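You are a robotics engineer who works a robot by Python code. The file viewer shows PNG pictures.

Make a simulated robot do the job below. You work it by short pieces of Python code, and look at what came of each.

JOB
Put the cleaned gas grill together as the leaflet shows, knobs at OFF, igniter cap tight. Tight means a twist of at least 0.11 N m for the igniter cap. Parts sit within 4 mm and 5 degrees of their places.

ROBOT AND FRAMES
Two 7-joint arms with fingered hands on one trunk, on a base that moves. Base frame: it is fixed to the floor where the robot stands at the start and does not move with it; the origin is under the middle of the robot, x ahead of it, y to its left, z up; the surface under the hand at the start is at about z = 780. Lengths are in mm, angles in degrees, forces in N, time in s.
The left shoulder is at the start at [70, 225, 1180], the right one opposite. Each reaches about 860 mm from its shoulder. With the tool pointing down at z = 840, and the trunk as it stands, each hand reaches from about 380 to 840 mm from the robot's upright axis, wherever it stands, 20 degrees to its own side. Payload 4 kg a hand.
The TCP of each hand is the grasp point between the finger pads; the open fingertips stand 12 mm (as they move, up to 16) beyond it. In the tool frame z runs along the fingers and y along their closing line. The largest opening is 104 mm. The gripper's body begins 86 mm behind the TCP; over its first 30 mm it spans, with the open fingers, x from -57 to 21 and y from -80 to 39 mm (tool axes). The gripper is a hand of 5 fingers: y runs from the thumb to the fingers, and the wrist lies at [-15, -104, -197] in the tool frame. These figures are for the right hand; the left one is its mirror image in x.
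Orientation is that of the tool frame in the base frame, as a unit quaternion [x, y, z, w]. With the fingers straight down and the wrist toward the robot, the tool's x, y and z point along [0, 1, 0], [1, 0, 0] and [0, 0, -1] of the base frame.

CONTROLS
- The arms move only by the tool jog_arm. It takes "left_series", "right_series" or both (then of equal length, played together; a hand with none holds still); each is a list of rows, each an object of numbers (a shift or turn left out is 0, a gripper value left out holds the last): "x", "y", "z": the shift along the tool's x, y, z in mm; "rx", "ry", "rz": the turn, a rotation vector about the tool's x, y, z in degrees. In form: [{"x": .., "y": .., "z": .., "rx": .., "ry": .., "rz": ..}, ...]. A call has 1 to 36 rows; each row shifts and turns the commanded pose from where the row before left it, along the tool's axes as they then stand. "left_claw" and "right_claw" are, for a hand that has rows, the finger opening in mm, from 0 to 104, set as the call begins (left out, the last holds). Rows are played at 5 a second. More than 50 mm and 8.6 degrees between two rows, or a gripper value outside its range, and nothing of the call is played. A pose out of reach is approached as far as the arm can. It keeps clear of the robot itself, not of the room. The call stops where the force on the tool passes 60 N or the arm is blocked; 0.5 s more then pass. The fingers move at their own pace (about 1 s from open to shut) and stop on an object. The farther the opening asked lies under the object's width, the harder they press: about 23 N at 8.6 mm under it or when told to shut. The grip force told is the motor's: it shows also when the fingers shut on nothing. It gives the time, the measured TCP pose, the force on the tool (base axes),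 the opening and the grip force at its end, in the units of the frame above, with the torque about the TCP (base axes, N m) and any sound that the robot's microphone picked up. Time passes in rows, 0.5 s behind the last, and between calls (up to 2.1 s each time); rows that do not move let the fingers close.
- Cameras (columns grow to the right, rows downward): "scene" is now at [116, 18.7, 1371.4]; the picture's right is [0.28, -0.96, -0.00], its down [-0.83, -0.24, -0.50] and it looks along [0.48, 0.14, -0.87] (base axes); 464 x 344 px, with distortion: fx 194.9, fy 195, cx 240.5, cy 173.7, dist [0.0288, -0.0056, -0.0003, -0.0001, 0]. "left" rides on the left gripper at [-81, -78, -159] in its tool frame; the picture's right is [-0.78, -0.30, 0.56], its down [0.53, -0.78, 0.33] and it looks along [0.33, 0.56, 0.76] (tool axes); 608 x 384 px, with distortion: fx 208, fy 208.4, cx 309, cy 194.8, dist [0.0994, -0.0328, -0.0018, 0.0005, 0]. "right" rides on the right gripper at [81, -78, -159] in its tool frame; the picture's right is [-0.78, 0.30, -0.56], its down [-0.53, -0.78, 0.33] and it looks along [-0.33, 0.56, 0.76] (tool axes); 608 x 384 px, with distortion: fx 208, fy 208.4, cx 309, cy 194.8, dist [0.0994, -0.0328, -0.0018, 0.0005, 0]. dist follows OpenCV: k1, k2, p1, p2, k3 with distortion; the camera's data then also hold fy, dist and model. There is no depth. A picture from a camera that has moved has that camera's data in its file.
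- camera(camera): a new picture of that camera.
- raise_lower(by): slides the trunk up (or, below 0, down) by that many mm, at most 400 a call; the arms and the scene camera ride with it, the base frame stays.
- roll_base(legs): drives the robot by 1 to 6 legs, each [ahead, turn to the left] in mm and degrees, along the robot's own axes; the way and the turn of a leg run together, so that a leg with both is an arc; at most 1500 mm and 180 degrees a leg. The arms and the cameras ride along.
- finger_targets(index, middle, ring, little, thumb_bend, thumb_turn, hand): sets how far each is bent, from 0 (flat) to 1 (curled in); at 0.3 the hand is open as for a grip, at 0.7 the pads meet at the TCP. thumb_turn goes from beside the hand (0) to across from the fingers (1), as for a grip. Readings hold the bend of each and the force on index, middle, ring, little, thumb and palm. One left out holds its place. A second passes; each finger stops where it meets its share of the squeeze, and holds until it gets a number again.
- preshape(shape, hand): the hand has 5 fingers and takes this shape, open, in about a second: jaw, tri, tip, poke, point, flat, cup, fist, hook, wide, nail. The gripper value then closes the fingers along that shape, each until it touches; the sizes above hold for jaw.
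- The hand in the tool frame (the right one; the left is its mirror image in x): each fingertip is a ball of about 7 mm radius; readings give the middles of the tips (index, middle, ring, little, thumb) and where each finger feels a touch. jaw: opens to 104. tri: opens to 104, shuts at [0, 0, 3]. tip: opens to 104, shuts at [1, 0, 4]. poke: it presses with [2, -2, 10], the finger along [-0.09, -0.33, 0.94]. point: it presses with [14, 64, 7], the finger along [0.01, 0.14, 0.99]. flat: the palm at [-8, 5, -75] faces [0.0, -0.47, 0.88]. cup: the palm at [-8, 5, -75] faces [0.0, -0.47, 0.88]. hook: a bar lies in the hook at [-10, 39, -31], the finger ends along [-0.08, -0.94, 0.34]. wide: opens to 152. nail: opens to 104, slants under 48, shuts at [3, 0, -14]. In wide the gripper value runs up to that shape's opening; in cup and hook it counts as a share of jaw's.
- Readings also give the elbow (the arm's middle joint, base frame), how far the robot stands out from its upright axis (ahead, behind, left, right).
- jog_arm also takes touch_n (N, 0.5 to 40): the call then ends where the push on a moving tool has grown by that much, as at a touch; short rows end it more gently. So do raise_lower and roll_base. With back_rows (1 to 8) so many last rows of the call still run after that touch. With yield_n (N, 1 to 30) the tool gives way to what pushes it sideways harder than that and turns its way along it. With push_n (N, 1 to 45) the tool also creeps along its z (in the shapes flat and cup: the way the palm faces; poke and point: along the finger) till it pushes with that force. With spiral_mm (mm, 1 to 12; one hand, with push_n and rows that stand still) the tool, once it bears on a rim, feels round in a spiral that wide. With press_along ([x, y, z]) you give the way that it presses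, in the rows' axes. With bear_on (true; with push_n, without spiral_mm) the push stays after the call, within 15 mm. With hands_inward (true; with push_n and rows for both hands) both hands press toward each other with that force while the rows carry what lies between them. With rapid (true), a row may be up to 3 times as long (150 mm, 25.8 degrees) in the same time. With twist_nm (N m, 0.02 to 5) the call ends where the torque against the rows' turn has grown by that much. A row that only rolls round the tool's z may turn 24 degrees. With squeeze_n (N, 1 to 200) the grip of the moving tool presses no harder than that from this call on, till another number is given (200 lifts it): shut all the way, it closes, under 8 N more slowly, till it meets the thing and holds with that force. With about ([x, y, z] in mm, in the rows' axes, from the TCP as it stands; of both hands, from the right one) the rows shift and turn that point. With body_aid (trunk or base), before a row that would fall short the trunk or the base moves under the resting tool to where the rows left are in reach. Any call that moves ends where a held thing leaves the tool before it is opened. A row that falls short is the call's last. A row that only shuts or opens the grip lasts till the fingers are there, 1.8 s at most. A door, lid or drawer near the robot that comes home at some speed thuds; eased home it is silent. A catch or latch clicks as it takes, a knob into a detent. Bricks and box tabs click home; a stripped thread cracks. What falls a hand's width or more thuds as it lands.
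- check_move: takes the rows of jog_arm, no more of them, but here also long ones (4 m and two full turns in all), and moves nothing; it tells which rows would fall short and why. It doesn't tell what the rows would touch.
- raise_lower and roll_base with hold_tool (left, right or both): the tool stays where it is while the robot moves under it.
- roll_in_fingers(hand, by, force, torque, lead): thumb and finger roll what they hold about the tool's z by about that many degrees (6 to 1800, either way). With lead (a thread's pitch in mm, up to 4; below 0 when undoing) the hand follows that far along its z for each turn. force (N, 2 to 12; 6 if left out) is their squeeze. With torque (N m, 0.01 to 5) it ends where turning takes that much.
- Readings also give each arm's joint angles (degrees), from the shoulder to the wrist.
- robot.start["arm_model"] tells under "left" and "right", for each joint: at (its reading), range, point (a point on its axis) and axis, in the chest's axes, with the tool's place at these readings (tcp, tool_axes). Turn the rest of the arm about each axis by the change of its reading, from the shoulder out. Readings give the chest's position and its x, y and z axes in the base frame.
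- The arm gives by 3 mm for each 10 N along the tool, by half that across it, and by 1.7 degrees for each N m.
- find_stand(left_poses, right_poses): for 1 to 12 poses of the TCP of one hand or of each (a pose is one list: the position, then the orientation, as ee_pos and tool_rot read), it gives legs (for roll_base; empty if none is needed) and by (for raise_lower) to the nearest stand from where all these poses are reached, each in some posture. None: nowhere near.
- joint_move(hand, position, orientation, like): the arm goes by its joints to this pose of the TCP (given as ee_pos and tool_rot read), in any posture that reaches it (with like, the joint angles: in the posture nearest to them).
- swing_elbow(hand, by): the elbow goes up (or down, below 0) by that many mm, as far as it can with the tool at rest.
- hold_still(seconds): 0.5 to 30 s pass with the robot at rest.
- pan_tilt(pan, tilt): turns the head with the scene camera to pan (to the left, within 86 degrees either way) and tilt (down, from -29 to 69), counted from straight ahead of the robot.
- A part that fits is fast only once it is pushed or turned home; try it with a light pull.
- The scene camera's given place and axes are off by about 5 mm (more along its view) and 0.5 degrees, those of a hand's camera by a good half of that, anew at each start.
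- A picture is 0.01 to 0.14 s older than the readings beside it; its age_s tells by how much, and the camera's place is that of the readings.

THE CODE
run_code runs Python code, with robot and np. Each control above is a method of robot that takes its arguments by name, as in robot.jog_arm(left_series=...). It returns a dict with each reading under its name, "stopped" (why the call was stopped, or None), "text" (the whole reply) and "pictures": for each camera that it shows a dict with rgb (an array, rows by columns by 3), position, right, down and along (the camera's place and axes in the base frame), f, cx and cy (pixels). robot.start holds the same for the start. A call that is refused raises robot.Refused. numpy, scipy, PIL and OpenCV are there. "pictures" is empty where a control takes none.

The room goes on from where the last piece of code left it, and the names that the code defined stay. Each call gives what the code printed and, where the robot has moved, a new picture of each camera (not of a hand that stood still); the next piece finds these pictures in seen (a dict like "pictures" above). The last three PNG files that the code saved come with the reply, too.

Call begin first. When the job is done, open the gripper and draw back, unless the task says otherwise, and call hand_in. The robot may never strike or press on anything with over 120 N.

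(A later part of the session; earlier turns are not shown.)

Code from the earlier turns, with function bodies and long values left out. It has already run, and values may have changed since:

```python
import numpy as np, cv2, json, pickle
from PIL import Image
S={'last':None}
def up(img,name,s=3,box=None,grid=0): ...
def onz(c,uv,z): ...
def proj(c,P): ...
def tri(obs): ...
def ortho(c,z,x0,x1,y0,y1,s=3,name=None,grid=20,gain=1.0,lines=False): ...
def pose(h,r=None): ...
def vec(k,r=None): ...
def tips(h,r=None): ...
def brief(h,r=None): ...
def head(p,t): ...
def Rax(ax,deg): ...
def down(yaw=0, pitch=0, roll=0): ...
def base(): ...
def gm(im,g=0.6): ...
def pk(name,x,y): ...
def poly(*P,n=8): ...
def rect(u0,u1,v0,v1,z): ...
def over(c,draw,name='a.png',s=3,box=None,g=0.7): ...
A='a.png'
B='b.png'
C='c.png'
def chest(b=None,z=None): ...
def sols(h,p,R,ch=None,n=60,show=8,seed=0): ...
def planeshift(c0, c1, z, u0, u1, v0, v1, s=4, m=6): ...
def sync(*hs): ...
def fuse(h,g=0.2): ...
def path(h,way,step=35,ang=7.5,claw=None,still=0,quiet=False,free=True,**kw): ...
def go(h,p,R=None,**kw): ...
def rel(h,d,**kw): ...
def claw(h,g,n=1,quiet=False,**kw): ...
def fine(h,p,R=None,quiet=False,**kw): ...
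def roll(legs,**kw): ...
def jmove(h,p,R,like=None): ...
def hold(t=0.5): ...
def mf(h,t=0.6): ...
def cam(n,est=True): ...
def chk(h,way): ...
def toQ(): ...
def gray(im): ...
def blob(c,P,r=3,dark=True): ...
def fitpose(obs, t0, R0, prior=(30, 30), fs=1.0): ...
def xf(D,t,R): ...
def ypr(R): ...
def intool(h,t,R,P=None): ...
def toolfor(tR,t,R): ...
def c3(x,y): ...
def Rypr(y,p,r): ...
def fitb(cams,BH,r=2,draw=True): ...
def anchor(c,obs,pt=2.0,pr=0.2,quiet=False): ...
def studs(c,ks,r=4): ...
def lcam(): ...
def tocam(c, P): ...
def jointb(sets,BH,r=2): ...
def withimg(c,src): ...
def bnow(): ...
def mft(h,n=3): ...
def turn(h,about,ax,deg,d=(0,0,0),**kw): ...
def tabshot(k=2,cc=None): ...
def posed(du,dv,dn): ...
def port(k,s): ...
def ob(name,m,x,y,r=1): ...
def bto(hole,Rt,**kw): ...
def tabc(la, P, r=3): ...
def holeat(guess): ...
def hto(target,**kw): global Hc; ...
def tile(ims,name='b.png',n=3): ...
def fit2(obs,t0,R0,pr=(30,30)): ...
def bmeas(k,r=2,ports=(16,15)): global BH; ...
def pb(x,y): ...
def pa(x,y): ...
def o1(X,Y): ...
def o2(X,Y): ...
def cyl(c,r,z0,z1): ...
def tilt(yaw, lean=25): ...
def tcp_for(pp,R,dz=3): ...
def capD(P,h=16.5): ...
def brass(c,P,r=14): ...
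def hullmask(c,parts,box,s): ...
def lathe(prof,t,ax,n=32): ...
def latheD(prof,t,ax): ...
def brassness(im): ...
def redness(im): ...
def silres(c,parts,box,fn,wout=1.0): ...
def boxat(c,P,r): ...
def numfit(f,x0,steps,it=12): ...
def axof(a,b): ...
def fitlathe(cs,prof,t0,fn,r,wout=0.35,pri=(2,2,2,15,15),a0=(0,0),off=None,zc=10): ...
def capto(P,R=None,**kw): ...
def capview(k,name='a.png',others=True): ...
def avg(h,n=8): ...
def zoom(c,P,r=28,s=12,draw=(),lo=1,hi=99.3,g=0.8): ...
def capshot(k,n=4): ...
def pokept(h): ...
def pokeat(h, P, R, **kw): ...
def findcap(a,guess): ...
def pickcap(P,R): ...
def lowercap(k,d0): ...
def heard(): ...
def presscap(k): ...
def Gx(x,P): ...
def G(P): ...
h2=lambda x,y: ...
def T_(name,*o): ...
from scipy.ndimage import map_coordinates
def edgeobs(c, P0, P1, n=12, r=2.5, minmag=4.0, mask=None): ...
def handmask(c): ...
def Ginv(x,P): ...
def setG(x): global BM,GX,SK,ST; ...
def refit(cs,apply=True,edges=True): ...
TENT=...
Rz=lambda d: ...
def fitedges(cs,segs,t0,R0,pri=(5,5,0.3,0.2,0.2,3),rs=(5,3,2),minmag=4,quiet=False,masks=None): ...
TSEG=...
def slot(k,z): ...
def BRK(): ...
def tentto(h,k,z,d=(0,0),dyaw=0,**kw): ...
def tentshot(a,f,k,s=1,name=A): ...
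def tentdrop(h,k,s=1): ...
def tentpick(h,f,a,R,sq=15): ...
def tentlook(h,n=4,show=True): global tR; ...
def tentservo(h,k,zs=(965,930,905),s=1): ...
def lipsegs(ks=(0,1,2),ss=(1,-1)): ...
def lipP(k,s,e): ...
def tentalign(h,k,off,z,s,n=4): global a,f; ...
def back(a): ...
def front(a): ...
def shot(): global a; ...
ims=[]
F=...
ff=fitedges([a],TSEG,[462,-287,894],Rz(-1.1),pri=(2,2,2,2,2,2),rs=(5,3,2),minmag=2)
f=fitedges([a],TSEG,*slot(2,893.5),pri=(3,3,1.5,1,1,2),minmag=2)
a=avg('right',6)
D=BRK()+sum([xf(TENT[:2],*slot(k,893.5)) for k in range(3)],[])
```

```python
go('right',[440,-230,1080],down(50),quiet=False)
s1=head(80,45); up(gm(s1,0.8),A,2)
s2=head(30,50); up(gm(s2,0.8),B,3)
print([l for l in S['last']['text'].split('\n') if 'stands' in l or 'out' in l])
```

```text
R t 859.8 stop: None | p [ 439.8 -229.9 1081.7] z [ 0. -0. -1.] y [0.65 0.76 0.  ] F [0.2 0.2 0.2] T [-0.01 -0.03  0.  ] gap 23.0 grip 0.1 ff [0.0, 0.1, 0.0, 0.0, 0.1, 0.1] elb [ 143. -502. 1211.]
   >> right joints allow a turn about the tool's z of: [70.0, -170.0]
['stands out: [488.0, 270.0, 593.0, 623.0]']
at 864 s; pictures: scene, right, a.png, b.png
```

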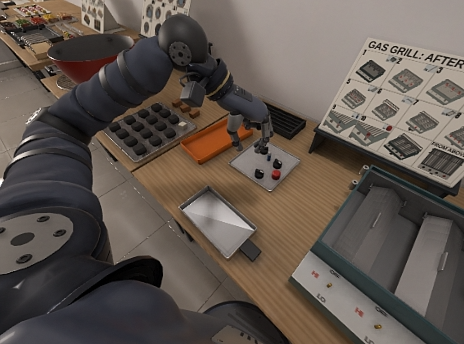

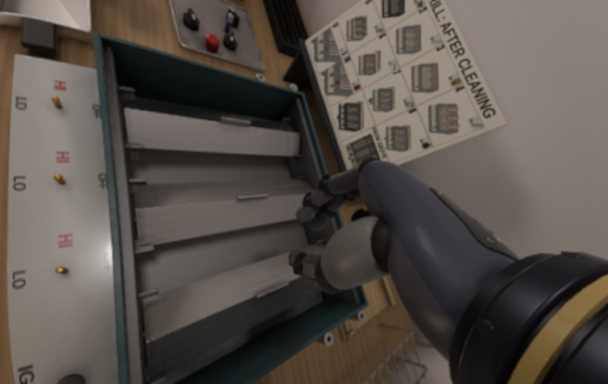

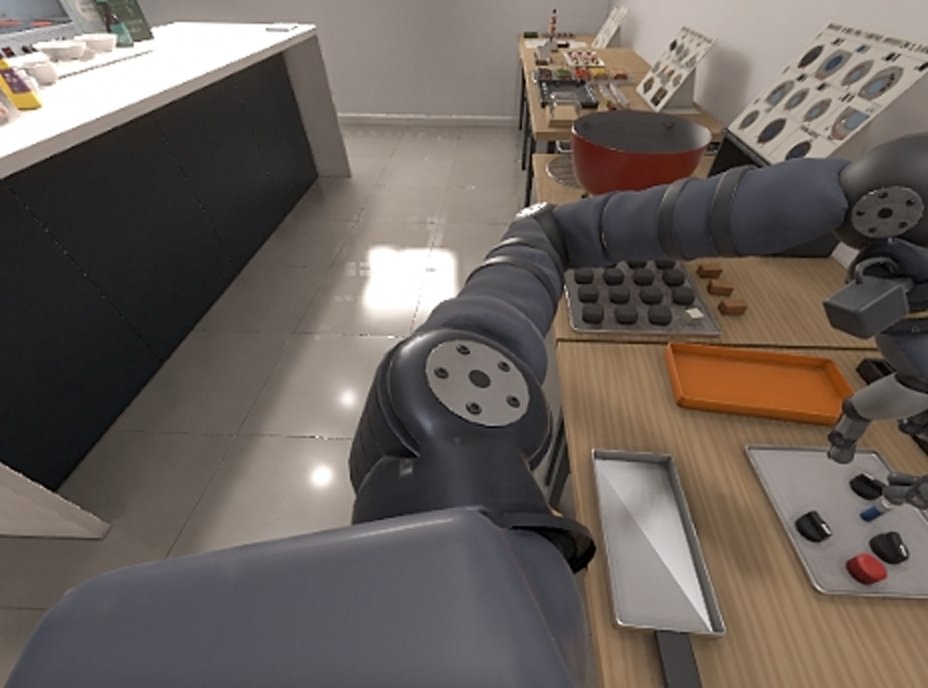

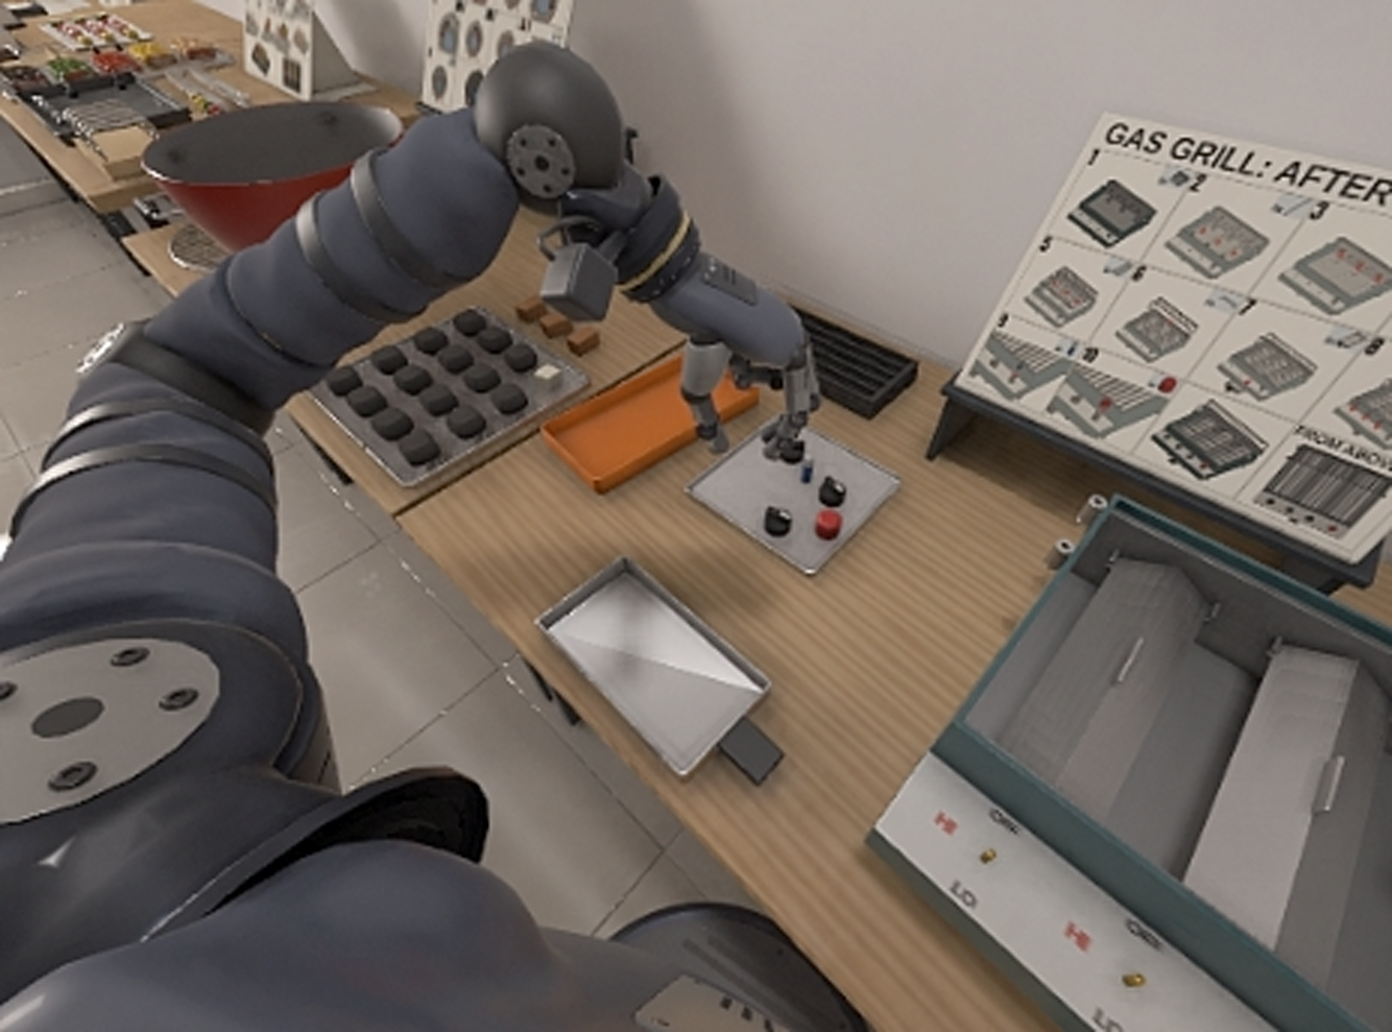

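```python
print('island',onz(s1,(52,268),0).round(0),onz(s1,(175,88),0).round(0),onz(s1,(158,15),900).round(0))
print('leg',onz(s2,(193,241),0).round(0),onz(s2,(184,232),0).round(0))
print('grate',[onz(s2,q,810).round(0) for q in [(306,121),(290,134)]])
for b in [(90,290,0),(90,250,10),(60,290,10),(90,200,20)]:
    print(b); sols('left',[825,620,815],down(0),chest(b),show=2)
```

```text
island [-1269.   555.     0.] [-1285.  3536.     0.] [-1510.  4156.   900.]
leg [228. 692.   0.] [226. 793.   0.]
grate [array([886., 400., 810.]), array([750., 403., 810.])]
(90, 290, 0)
  q [ 65.  35. -69.  50.  59. -46.  18.] m 48.0 elb [ 418.  687. 1064.] wr [ 720.  635. 1012.]
  q [ 74.  36. -90.  50.  72. -39.  23.] m 48.0 elb [ 428.  692. 1099.] wr [ 720.  635. 1012.]
(90, 250, 10)
  q [ 76.  -1. 102.  11.  99.  40. 150.] m 9.0 elb [ 432.  552. 1094.] wr [ 720.  635. 1012.]
  q [ 79.   0. 136.  11.  65.  37. 150.] m 9.0 elb [ 433.  555. 1100.] wr [ 720.  635. 1012.]
(60, 290, 10)
  none
(90, 200, 20)
  none
at 864 s; pictures: none, as the robot has not moved
```

```python
roll([[0,63],[230,0]]); b=base(); roll([[0,-b[2]],[90-b[0],0]])
s2=head(20,45); up(gm(s2,0.8),B,3); brief('left'); brief('right')
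```

```text
base [ 12.91 245.82  75.9 ] None chest z 1178.9 [] elbows [-430.  587. 1131.] [ 568.  173. 1213.]
base [ 95.41 244.57  -0.9 ] None chest z 1177.0 [] elbows [ 326.  755. 1130.] [ 149. -311. 1212.]
L t 874.8 stop: None | p [ 520.8  431.7 1078.5] z [-0.01 -0.   -1.  ] y [ 0.53 -0.85  0.  ] F [-0.1 -0.7 -1.1] T [0.01 0.05 0.  ] gap 23.8 grip 0.0 ff [0.0, 0.0, 0.1, 0.1, 0.0, 0.0] elb [ 326.  755. 1130.]
R t 874.8 stop: None | p [ 503.  -114.1 1082.1] z [ 0.  0. -1.] y [0.8  0.59 0.  ] F [-0.6 -0.1 -0.1] T [0.   0.01 0.03] gap 23.0 grip 0.2 ff [0.0, 0.0, 0.1, 0.0, 0.0, 0.1] elb [ 149. -311. 1212.]
at 875 s; pictures: scene, right, left, b.png
```

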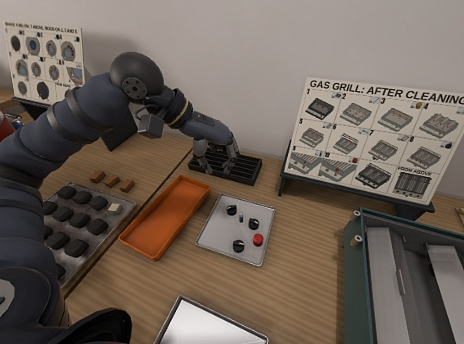

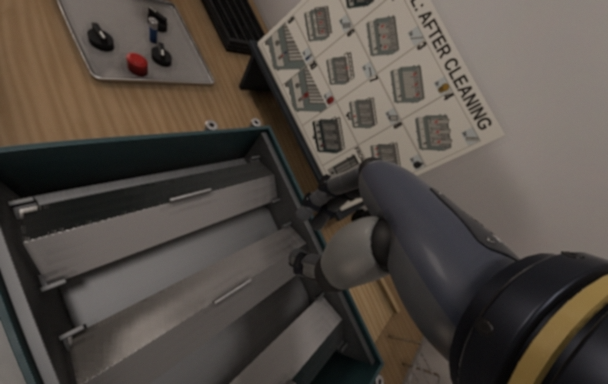

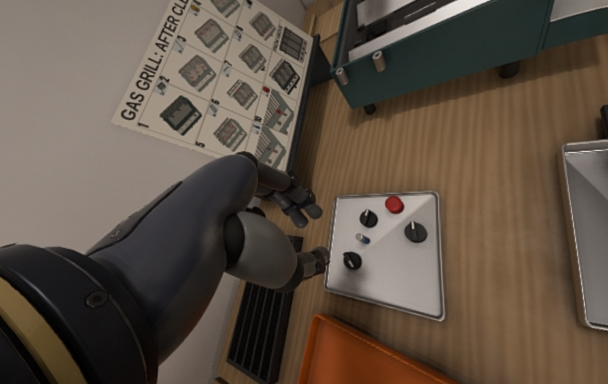

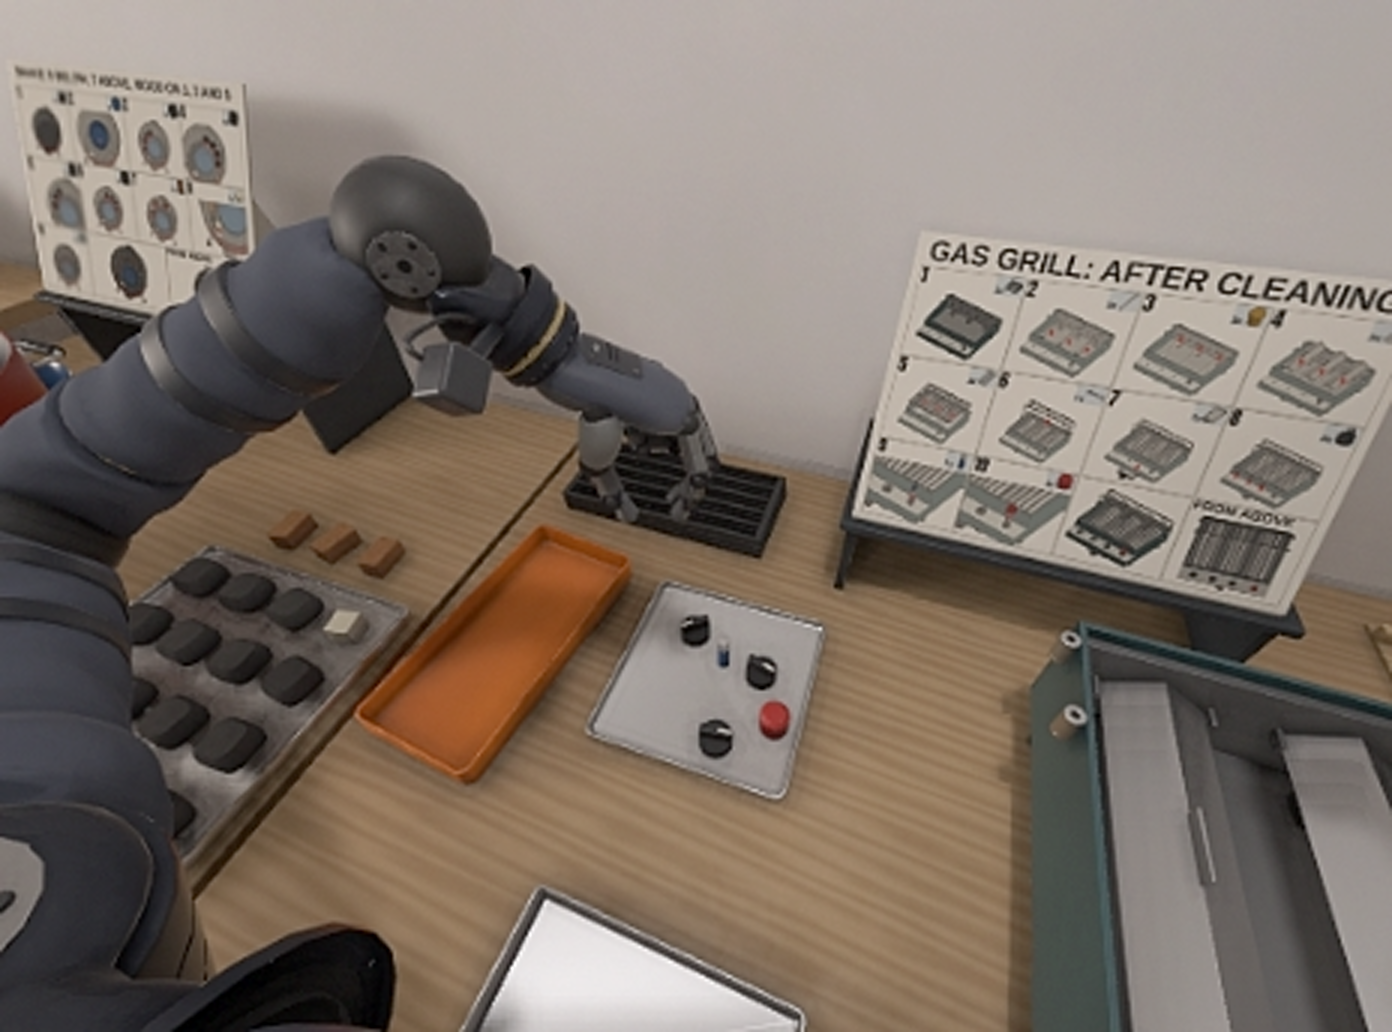

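```python
way=[([720,560,980],down(-20)),([820,620,900],down(0,10))]
chk('left',way); path('left',way,quiet=True); hold(0.5); q1=avg('left',8); print(pose('left')[0],vec('left_elbow'))
go('left',[820,560,850],down(0,5),quiet=True); hold(0.5); q2=avg('left',8); print(pose('left')[0])
go('left',[850,470,860],down(-45,0),quiet=True); hold(0.5); q3=avg('left',8); print(pose('left')[0],vec('left_elbow'))
for c,n in ((q1,A),(q2,B),(q3,C)): over(c,[],n,2.4,box=(140,0,608,384),g=0.5)
```

```text
every row is in reach
[822.48 622.29 898.5 ] [ 379.31  691.78 1060.  ]
[822.43 560.23 847.3 ]
[851.3  471.75 858.4 ] [ 479.4   536.62 1095.4 ]
at 883 s; pictures: scene, left, a.png, b.png, c.png
```

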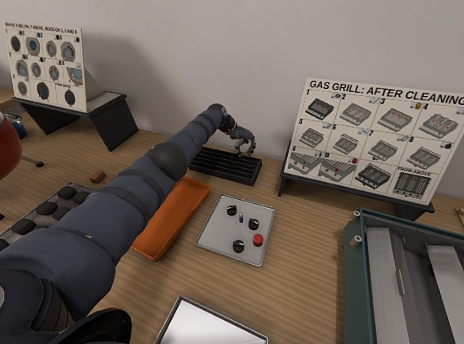

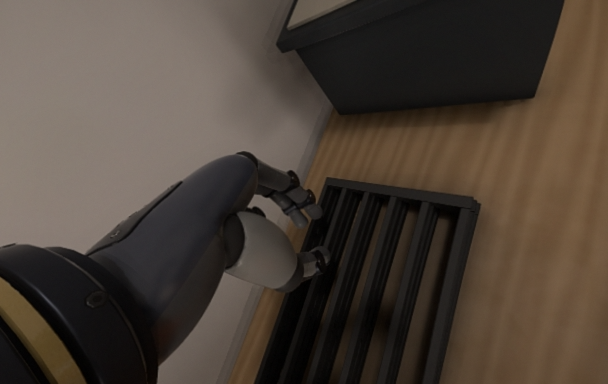

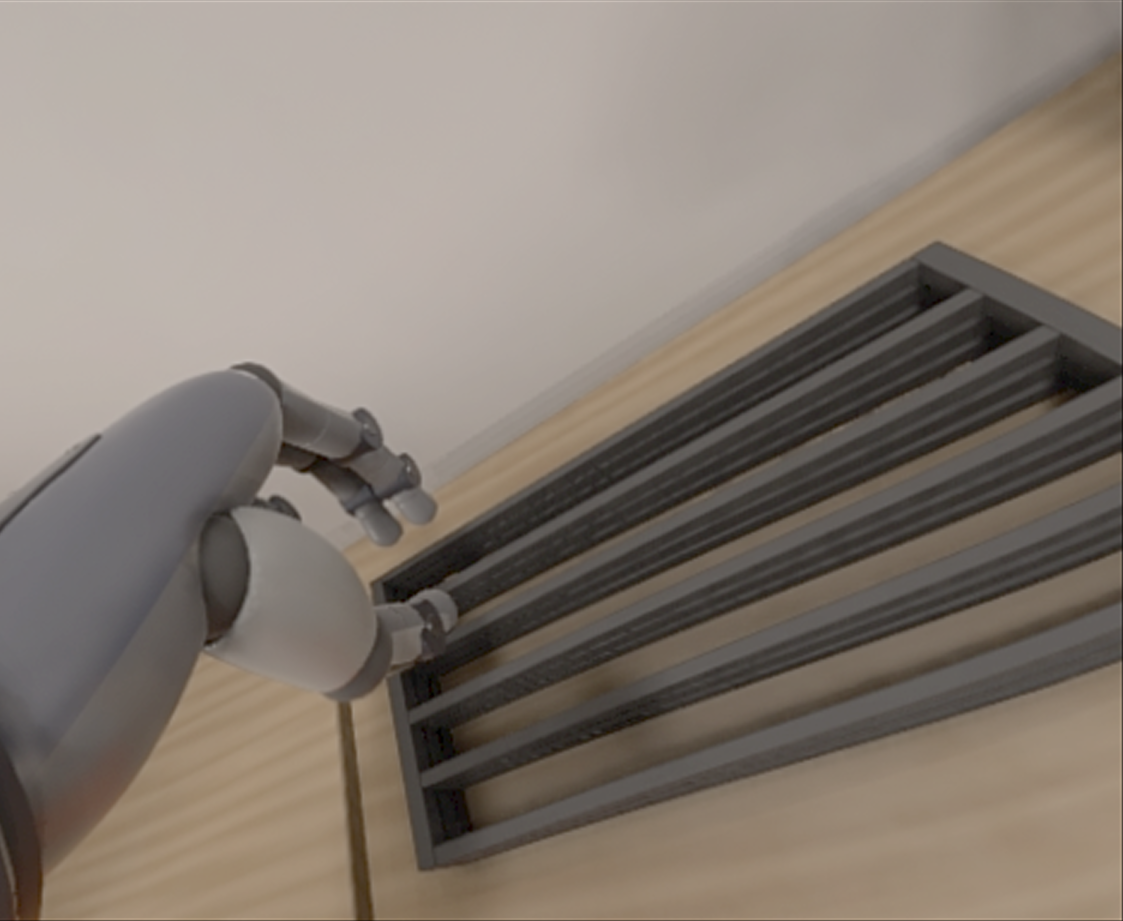

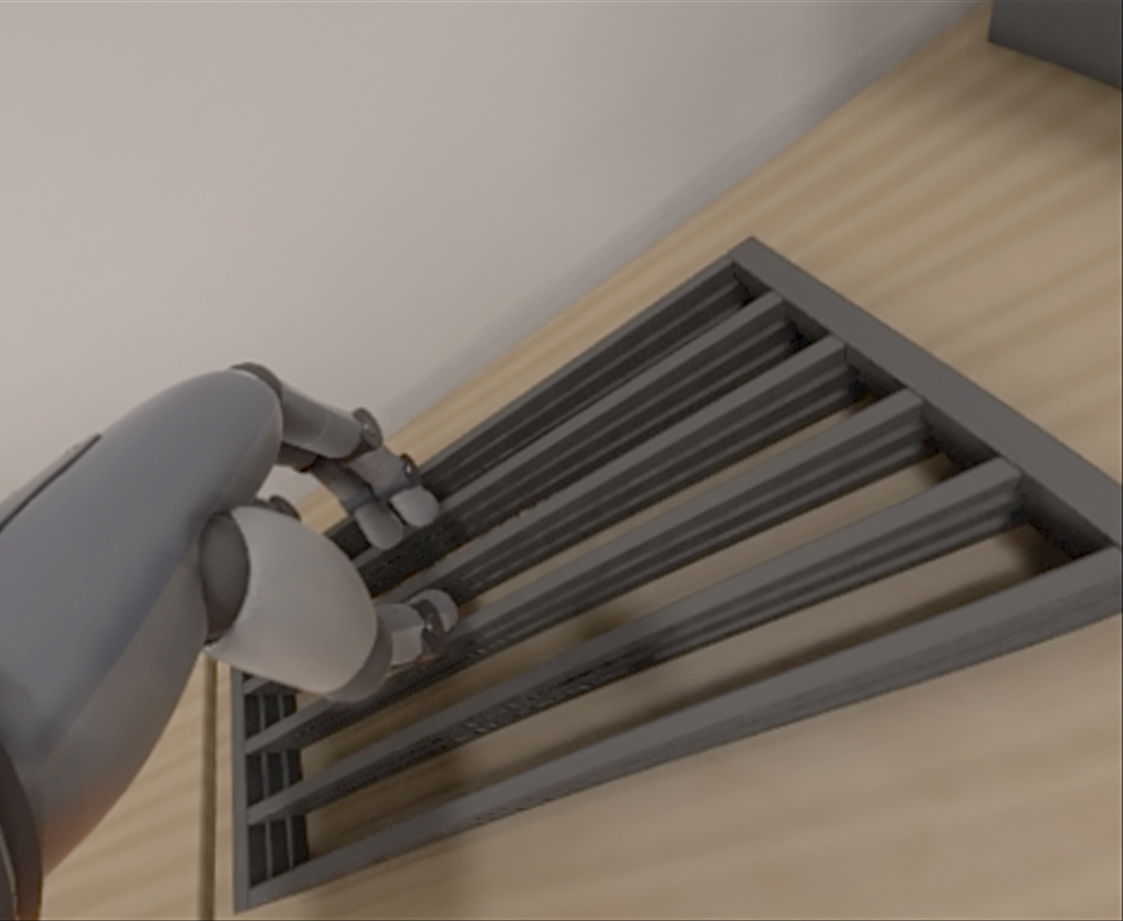

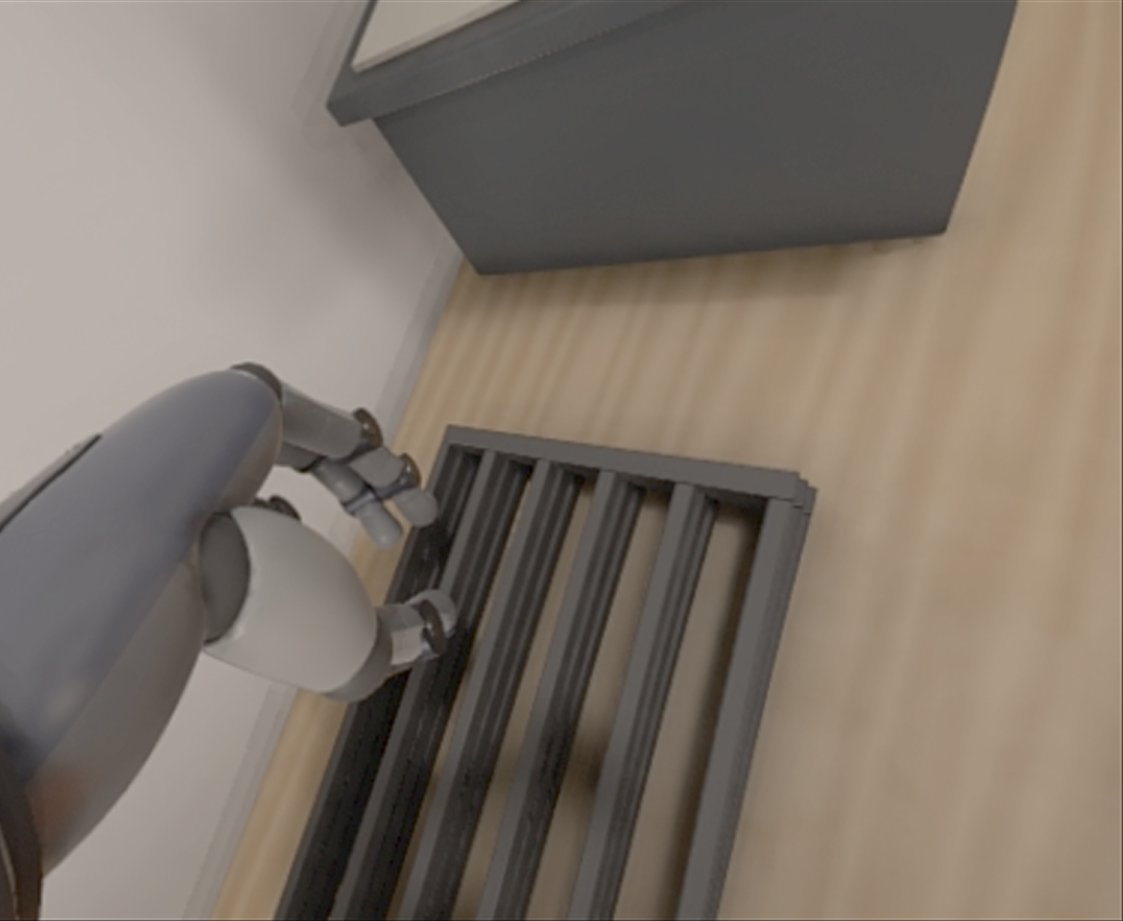

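```python
def T3_(n,**k):
    P,e=tri([pk({'a':A,'b':B,'c':C}[a],*q) for a,q in k.items()]); print(n,P.round(1),e); return P
T3_('far right',a=(938,241),b=(753,236),c=(449,425)); T3_('near left',a=(418,869),b=(235,912))
T3_('b2n',a=(983,297),b=(781,298),c=(499,455)); T3_('b3n',a=(1059,333),b=(846,343),c=(552,463)); T3_('b3f',a=(1043,324),b=(833,335),c=(540,460))
T3_('b4n',b=(922,399),c=(618,475)); T3_('b4f',b=(907,388),c=(602,472)); T3_('b5n',b=(1021,470),c=(697,487)); T3_('b5f',b=(1002,457),c=(678,484)); T3_('b6f',b=(1117,545),c=(772,499))
for z in (807,810):
    print(z,onz(*pk(C,797,473),z).round(1),onz(*pk(A,371,585),z).round(1),onz(*pk(A,418,869),z).round(1),onz(*pk(C,449,425),z).round(1))
print(onz(*pk(C,816,491),780).round(1))
tile([zoom(q3,pk(C,795,490)[1],(20,20),14,g=0.7),zoom(q2,pk(B,990,490)[1],(20,20),14,g=0.7),zoom(q2,pk(B,270,830)[1],(20,20),14,g=0.7),zoom(q1,pk(A,1030,360)[1],(20,20),14,g=0.7)],'d.png',2)
```

```text
far right [888.3 399.6 811.6] [1.3, 1.4, 0.7]
near left [746.7 699.3 814.5] [1.4, 1.4]
b2n [854.2 411.4 815.1] [1.4, 1.2, 1.5]
b3n [828.5 410.4 814.9] [2.1, 1.1, 1.1]
b3f [834.4 409.8 813.6] [2.2, 1.8, 0.9]
b4n [801.5 410.5 814.7] [1.5, 0.8]
b4f [809.3 408.3 808.1] [0.4, 0.2]
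b5n [776.  408.6 811.3] [1.5, 0.8]
b5f [782.9 406.5 804.4] [0.1, 0.0]
b6f [755.3 405.6 803.2] [0.0, 0.1]
807 [750.6 396.5 807. ] [888.5 705.7 807. ] [748.7 704.8 807. ] [890.8 397.8 807. ]
810 [750.5 397.5 810. ] [886.3 703.6 810. ] [748.3 702.7 810. ] [888.5 398.7 810. ]
[745.7 393.  780. ]
at 883 s; pictures: d.png
```

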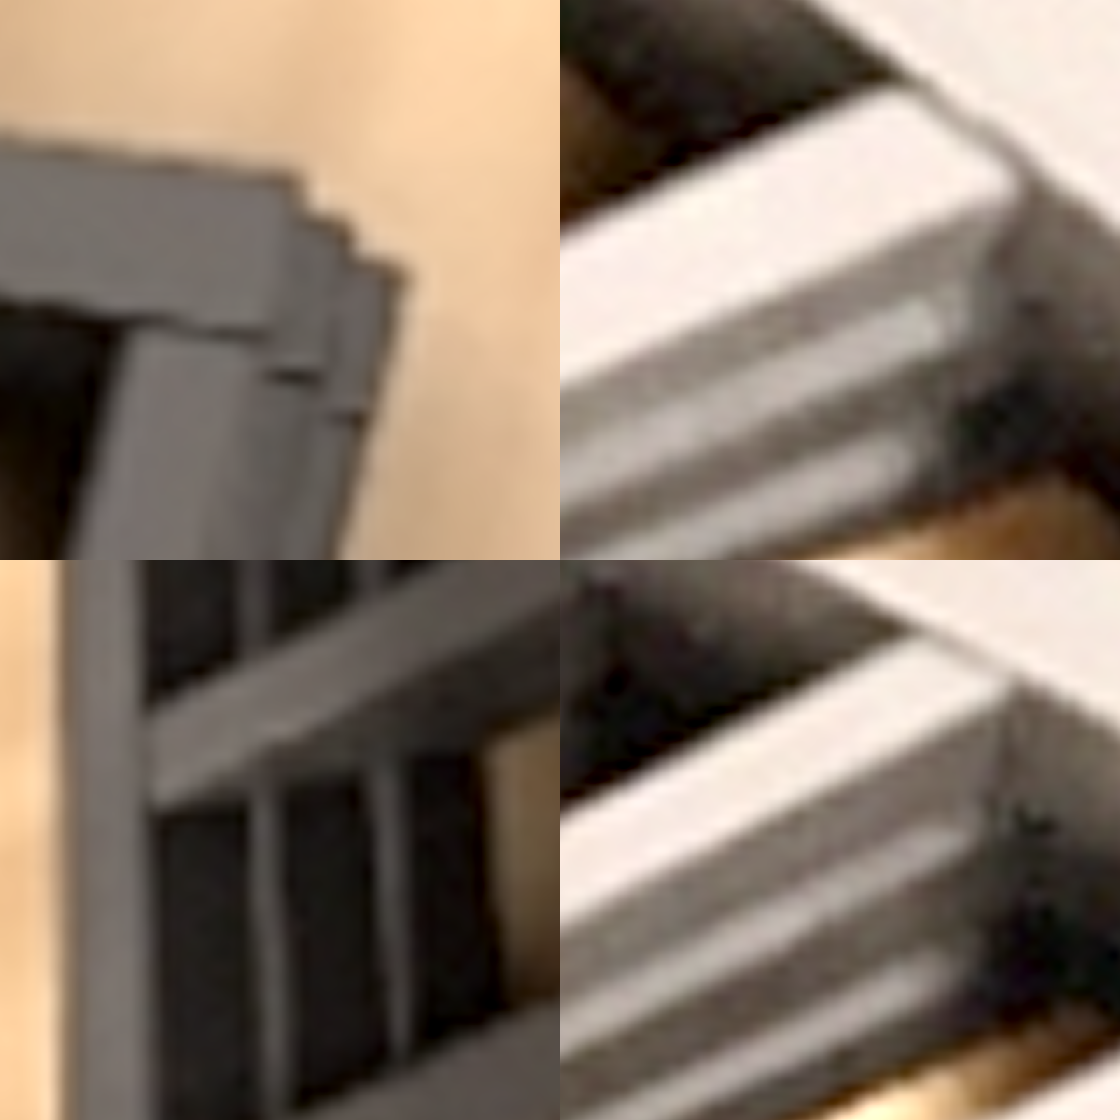

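```python
GL,GW,GH=152,69,10; GB=[-65.5,-39.3,-13.1,13.1,39.3,65.5]
def gratemodel():
    global GRT,GSEG
    GRT=[rect(-GL,-GL+10,-GW,GW,GH),rect(GL-10,GL,-GW,GW,GH)]+[poly([-GL+10,y+s*3.5,GH-.3],[GL-10,y+s*3.5,GH-.3],n=14) for y in GB for s in(1,-1)]
gratemodel()
def gsegs(c,t,R,bottom=False):
    cp=R.T@(c['position']-t); o=[]
    for y in GB:
        s=-1 if cp[1]>y else 1   # far (occluding) top edge
        o.append(([-GL+16,y+s*3.5,GH-.3],[GL-16,y+s*3.5,GH-.3],10))
        if bottom and abs(cp[1]-y)>12: o.append(([-GL+20,y-s*3.5,0.3],[GL-20,y-s*3.5,0.3],10))
    for s in (1,-1):
        if cp[0]*s<GL: o.append(([s*GL,-GW+5,GH],[s*GL,GW-5,GH],12))
    return o
G1=(np.array([818.4,550.6,800]),Rz(90.4))
for c in (q1,q2,q3): f=fitedges([c],gsegs(c,*G1),*G1,pri=(3,3,0.3,0.2,0.2,2),rs=(3,2,1.5),minmag=1.5)
f=fitedges([q2],gsegs(q2,*G1),*G1,pri=(3,3,0.3,0.2,0.2,2),rs=(3,2,1.5),minmag=1.5)
over(q2,xf(GRT,*f),A,3,box=(220,80,608,384),g=0.45)
f=fitedges([q3],gsegs(q3,*G1),*G1,pri=(3,3,0.3,0.2,0.2,2),rs=(3,2,1.5),minmag=1.5)
over(q3,xf(GRT,*f),B,4,box=(260,160,500,384),g=0.45)
rel('left',[-30,60,30],quiet=True); claw('left',90,5,quiet=True); print(np.array(S['last']['left_fingertips']),S['last']['left_finger_gap'])
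```

```text
fit [817.9 550.9 803. ] ypr [90.85  0.02 -1.5 ] n 57 med 0.42
fit [818.1 551.4 801.6] ypr [90.84 -0.28  0.01] n 52 med 0.34
fit [816.4 550.6 803.2] ypr [90.41  0.05 -0.07] n 37 med 0.47
fit [818.1 551.4 801.6] ypr [90.84 -0.28  0.01] n 52 med 0.34
fit [816.4 550.6 803.2] ypr [90.41  0.05 -0.07] n 37 med 0.47
[[ -9.6  51.4   3.7]
 [  9.1  52.4   4.2]
 [ 23.9  -6.9 -56.4]
 [ 36.2  -7.8 -62. ]
 [  0.3 -53.1   3.2]] 92.8
at 886 s; pictures: scene, left, a.png, b.png
```

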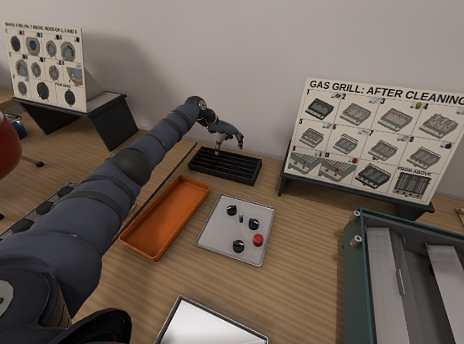

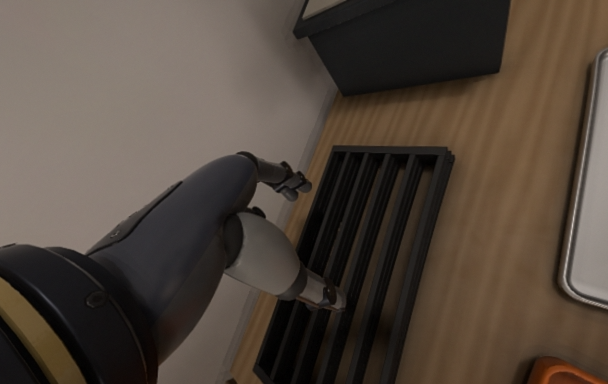

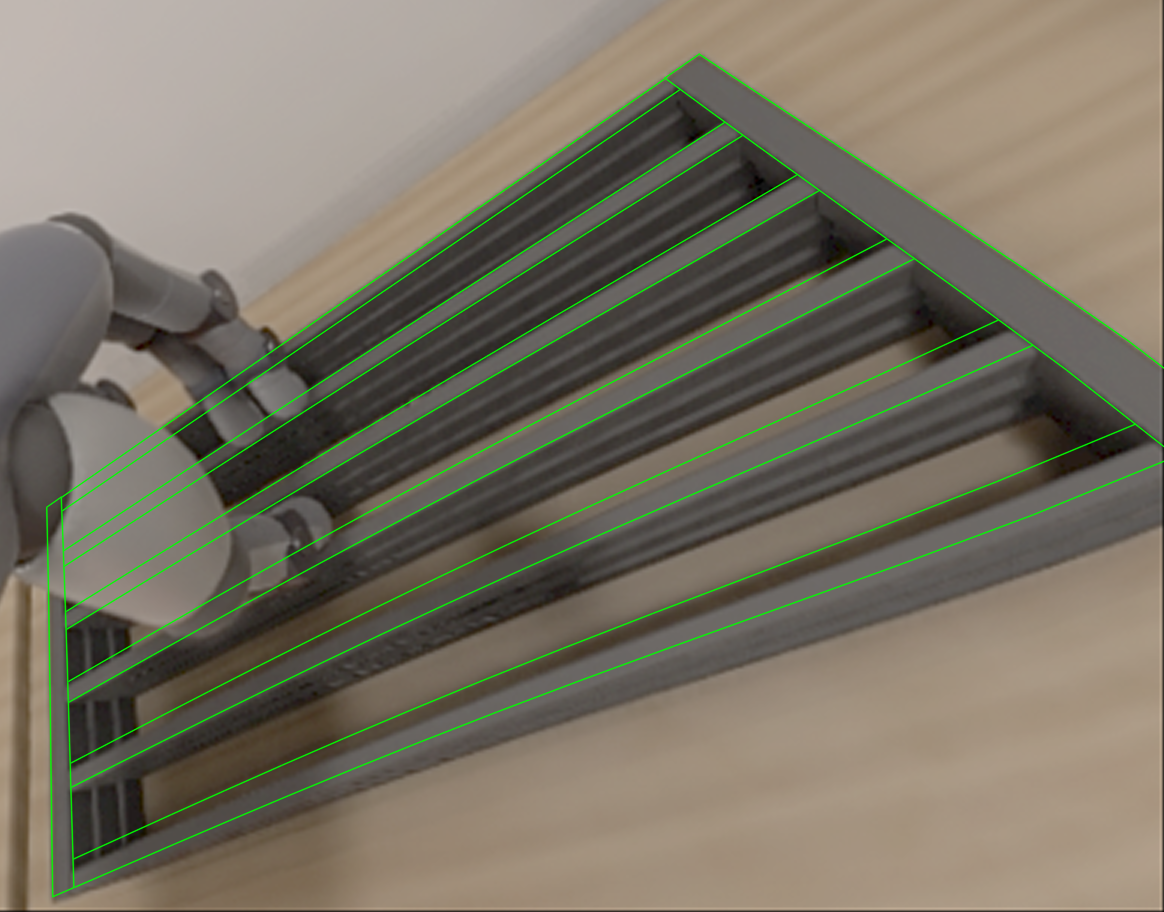

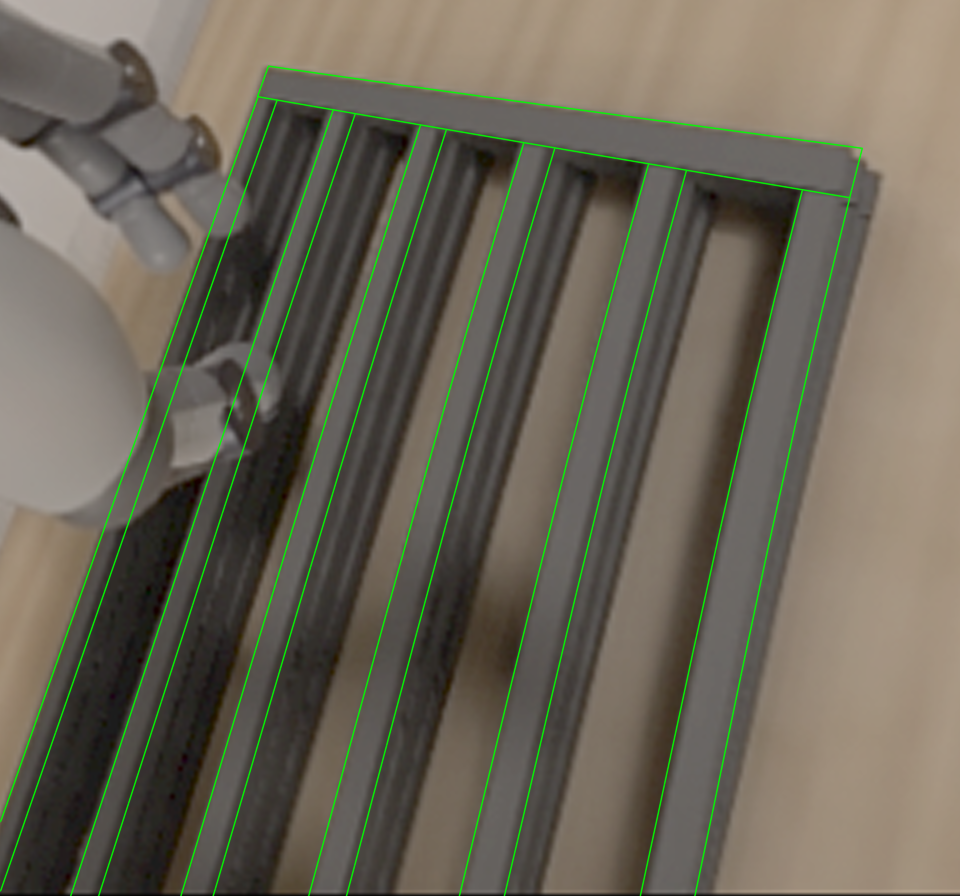

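```python
hold(0.5); q4=avg('left',8)
ims=[]
for c in (q1,q2,q3,q4):
    cc=dict(c); cc['rgb']=(255*np.clip(c['f32']/110,0,1)**0.7).astype(np.uint8)
    ims.append(ortho(cc,812,735,905,385,720,s=2.4,grid=20))
Image.fromarray(np.vstack([np.hstack(ims[:2]),np.hstack(ims[2:])])).save(A)
for c in (q1,q2,q3,q4):
    us=np.arange(735,900,0.25); 
    for v in (440,):
        P=np.stack([us,np.full_like(us,v),np.full_like(us,812)],-1); q=proj(c,P); g=map_coordinates(c['f32'].mean(-1),[q[:,1],q[:,0]],order=1); d=g[4:]-g[:-4]; uu=us[2:-2]
        pk_=[(round(uu[i],1),round(float(d[i]),0)) for i in range(1,len(d)-1) if abs(d[i])>2 and abs(d[i])>=abs(d[max(i-5,0):i+6]).max()]
        print(c['position'].round(0),[(float(a_),b_) for a_,b_ in pk_])
```

```text
[ 721.  541. 1039.] [(776.8, 29.0), (783.0, 6.0), (785.8, 3.0), (790.2, -25.0), (793.0, 9.0), (795.0, -8.0), (798.2, 9.0), (800.2, -8.0), (803.8, 13.0), (809.8, 4.0), (813.8, -19.0), (817.8, 8.0), (819.8, -7.0), (823.8, 6.0), (826.0, -4.0), (830.8, 13.0), (837.0, -15.0), (841.8, 7.0), (844.2, -6.0), (849.5, 7.0), (852.0, -5.0), (857.8, 10.0), (863.5, -12.0), (866.5, 7.0), (868.8, -4.0), (875.0, 5.0), (877.5, -5.0), (885.0, 9.0), (890.5, 18.0)]
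[732. 480. 993.] [(736.5, -2.0), (740.0, -4.0), (742.5, -34.0), (746.0, 3.0), (748.8, 7.0), (754.0, -20.0), (757.8, 17.0), (765.2, -31.0), (768.8, -11.0), (771.0, 10.0), (775.2, 13.0), (781.0, 8.0), (783.8, 3.0), (788.2, -28.0), (791.0, 10.0), (793.0, -9.0), (796.2, 8.0), (798.5, -7.0), (802.2, 12.0), (808.2, 4.0), (811.0, -19.0), (814.8, 9.0), (817.0, -7.0), (821.5, 8.0), (824.0, -6.0), (828.8, 15.0), (834.8, -18.0), (838.8, 10.0), (841.0, -8.0), (846.8, 8.0), (849.2, -6.0), (855.5, 11.0), (861.5, -15.0), (865.2, -5.0), (872.0, 6.0), (874.2, -5.0), (882.8, 12.0), (888.0, 22.0), (891.2, -3.0), (897.8, 2.0)]
[ 740.  465. 1010.] [(739.5, -3.0), (741.8, -3.0), (744.8, -30.0), (747.8, 4.0), (749.8, 7.0), (755.0, -19.0), (759.8, 12.0), (767.8, -26.0), (771.0, -7.0), (772.5, 8.0), (776.2, 11.0), (781.2, -7.0), (784.2, 4.0), (790.8, -24.0), (793.0, 8.0), (795.0, -8.0), (797.8, 8.0), (799.5, -5.0), (803.0, 11.0), (808.5, 7.0), (813.8, -16.0), (817.2, 8.0), (819.5, -9.0), (822.5, 6.0), (824.8, -5.0), (829.0, 10.0), (834.5, 6.0), (836.8, -24.0), (841.2, 7.0), (843.5, -5.0), (847.5, 5.0), (850.2, -3.0), (856.2, 8.0), (861.5, -10.0), (864.5, 4.0), (867.0, -4.0), (872.8, 4.0), (878.5, 7.0), (884.5, 2.0)]
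[ 710.  527. 1041.] [(739.0, -3.0), (742.5, -26.0), (746.2, -3.0), (747.8, 3.0), (751.2, 8.0), (756.2, -3.0), (759.0, 4.0), (766.2, -21.0), (768.8, 7.0), (770.8, -5.0), (772.8, 6.0), (774.8, -4.0), (777.8, 12.0), (783.8, 5.0), (789.5, -17.0), (792.5, 7.0), (795.5, -6.0), (798.5, 5.0), (801.2, -3.0), (804.8, 10.0), (813.2, -17.0), (817.0, 5.0), (819.5, -4.0), (823.5, 4.0), (826.0, -5.0), (831.5, 10.0), (837.0, -12.0), (841.2, 6.0), (844.2, -6.0), (849.8, 5.0), (851.8, -4.0), (857.8, 7.0), (863.8, -8.0), (868.5, -3.0), (874.2, 3.0), (877.2, -2.0), (884.2, 6.0), (889.8, 13.0)]
at 887 s; pictures: scene, a.png
```

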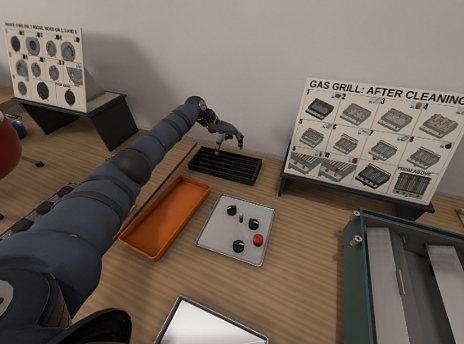

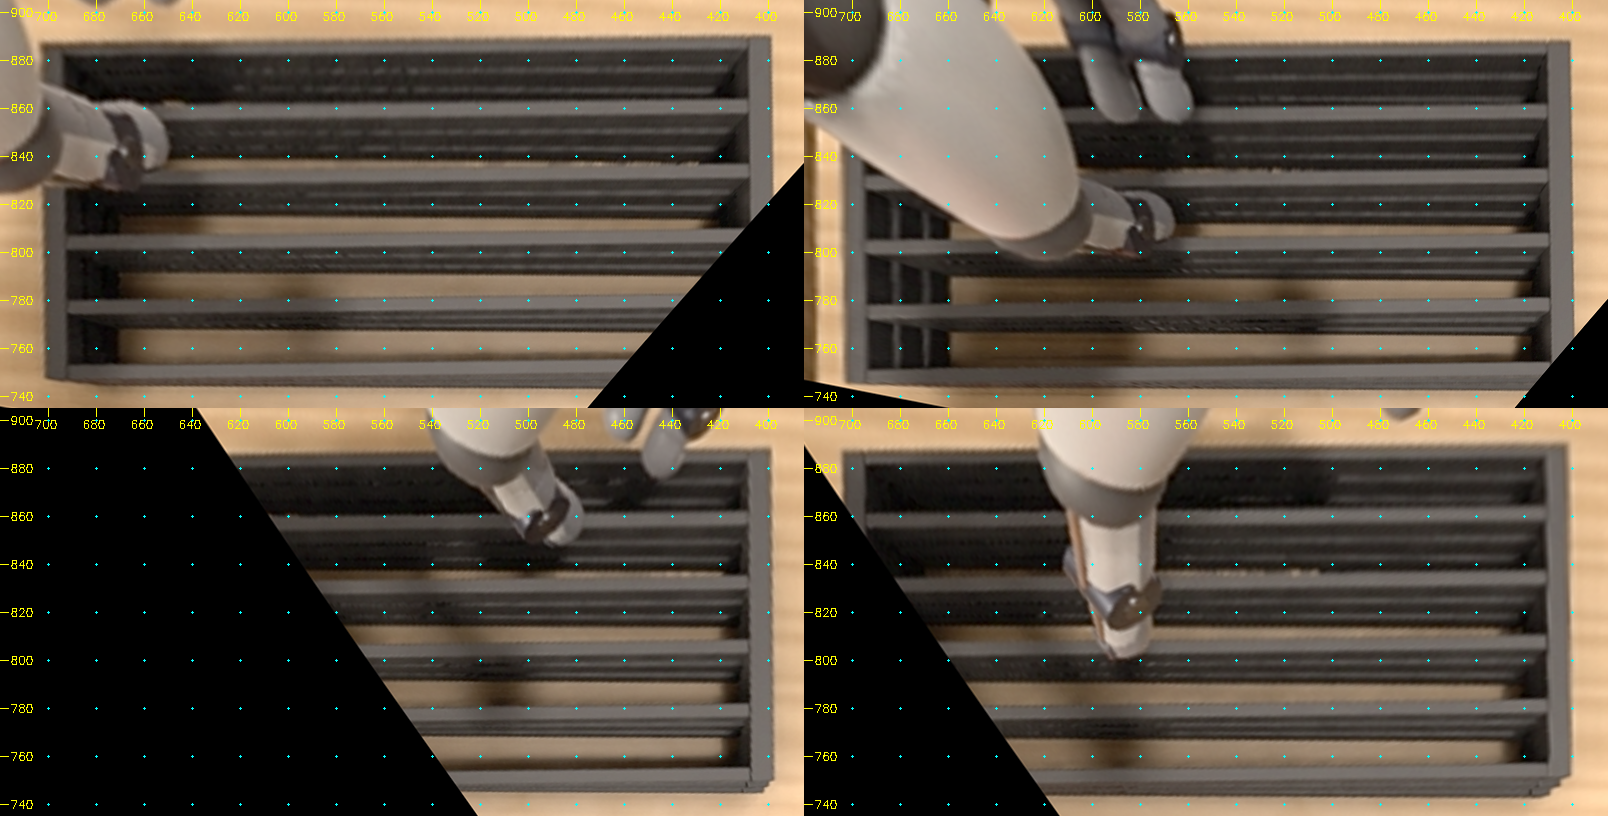

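```python
GL,GW,GH=151.7,70,10; GB=[26.8*k for k in(-2.5,-1.5,-.5,.5,1.5,2.5)]; BW=3.0
GRT=[rect(-GL,-GL+9,-GW,GW,GH),rect(GL-9,GL,-GW,GW,GH)]+[poly([-GL+9,y+s*BW,GH-.3],[GL-9,y+s*BW,GH-.3],n=14) for y in GB for s in(1,-1)]
def gsegs(c,t,R,bottom=False,near=True):
    cp=R.T@(c['position']-t); o=[]
    for y in GB:
        s=-1 if cp[1]>y else 1
        o.append(([-GL+16,y+s*BW,GH-.3],[GL-16,y+s*BW,GH-.3],10))
        if bottom and abs(cp[1]-y)>5: o.append(([-GL+25,y-s*BW,0.3],[GL-25,y-s*BW,0.3],10))
    for s in (1,-1):
        if cp[0]*s<GL: o.append(([s*GL,-GW+5,GH],[s*GL,GW-5,GH],14))
    return o
_hm0=handmask
def widemask(c):
    m=_hm0(c); cv2.fillPoly(m,[np.array([(280,255),(355,280),(355,320),(280,310)]),np.array([(250,145),(318,165),(318,205),(250,205)])],1); return m
G1=(np.array([818.5,551.3,801]),Rz(90.75))
rel('left',[0,0,20],quiet=True); roll([[-25,0]],hold_tool='left')
path('left',[([818.5,551.3,880],down(0.75)),([818.5,551.3,832],None)],claw=91,quiet=True,still=1); hold(0.5); a=avg('left',8); brief('left')
def gfit(a,t,R,pri=(3,3,1,0.3,0.3,2),bottom=False,rs=(3,2,1.5),minmag=1.5): return fitedges([a],gsegs(a,t,R,bottom),t,R,pri=pri,rs=rs,minmag=minmag,masks=[widemask(a)])
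f=gfit(a,*G1); print(a['tool'][0],tips('left'))
over(a,xf(GRT,*f)+[[p] for p in a['tips']],A,3,box=(200,80,608,384),g=0.45)
```

```text
base [ 68.47 242.53  -1.1 ] None chest z 1177.8 [] elbows [ 451.  575. 1115.] [ 123. -311. 1217.]
L t 891.8 stop: None | p [819.1 549.3 835.9] z [ 0.01 -0.   -1.  ] y [1.   0.01 0.01] F [-0.4 -0.7 -0.1] T [-0.03 -0.    0.04] gap 92.7 grip 0.0 ff [0.1, 0.0, 0.0, 0.1, 0.1, 0.0] elb [ 406.  622. 1055.]
   >> left_mean force: [-0.02, 0.0, 0.19] | right_mean force: [0.17, 0.18, -0.16]
fit [818.5 551.2 800.8] ypr [90.66 -0.3   0.12] n 46 med 0.18
[818.81 550.25 834.03] [[872.92 541.01 832.99]
 [871.42 558.99 832.04]
 [811.54 573.24 892.2 ]
 [810.46 585.54 897.76]
 [766.03 548.98 832.34]]
at 892 s; pictures: scene, right, left, a.png
```

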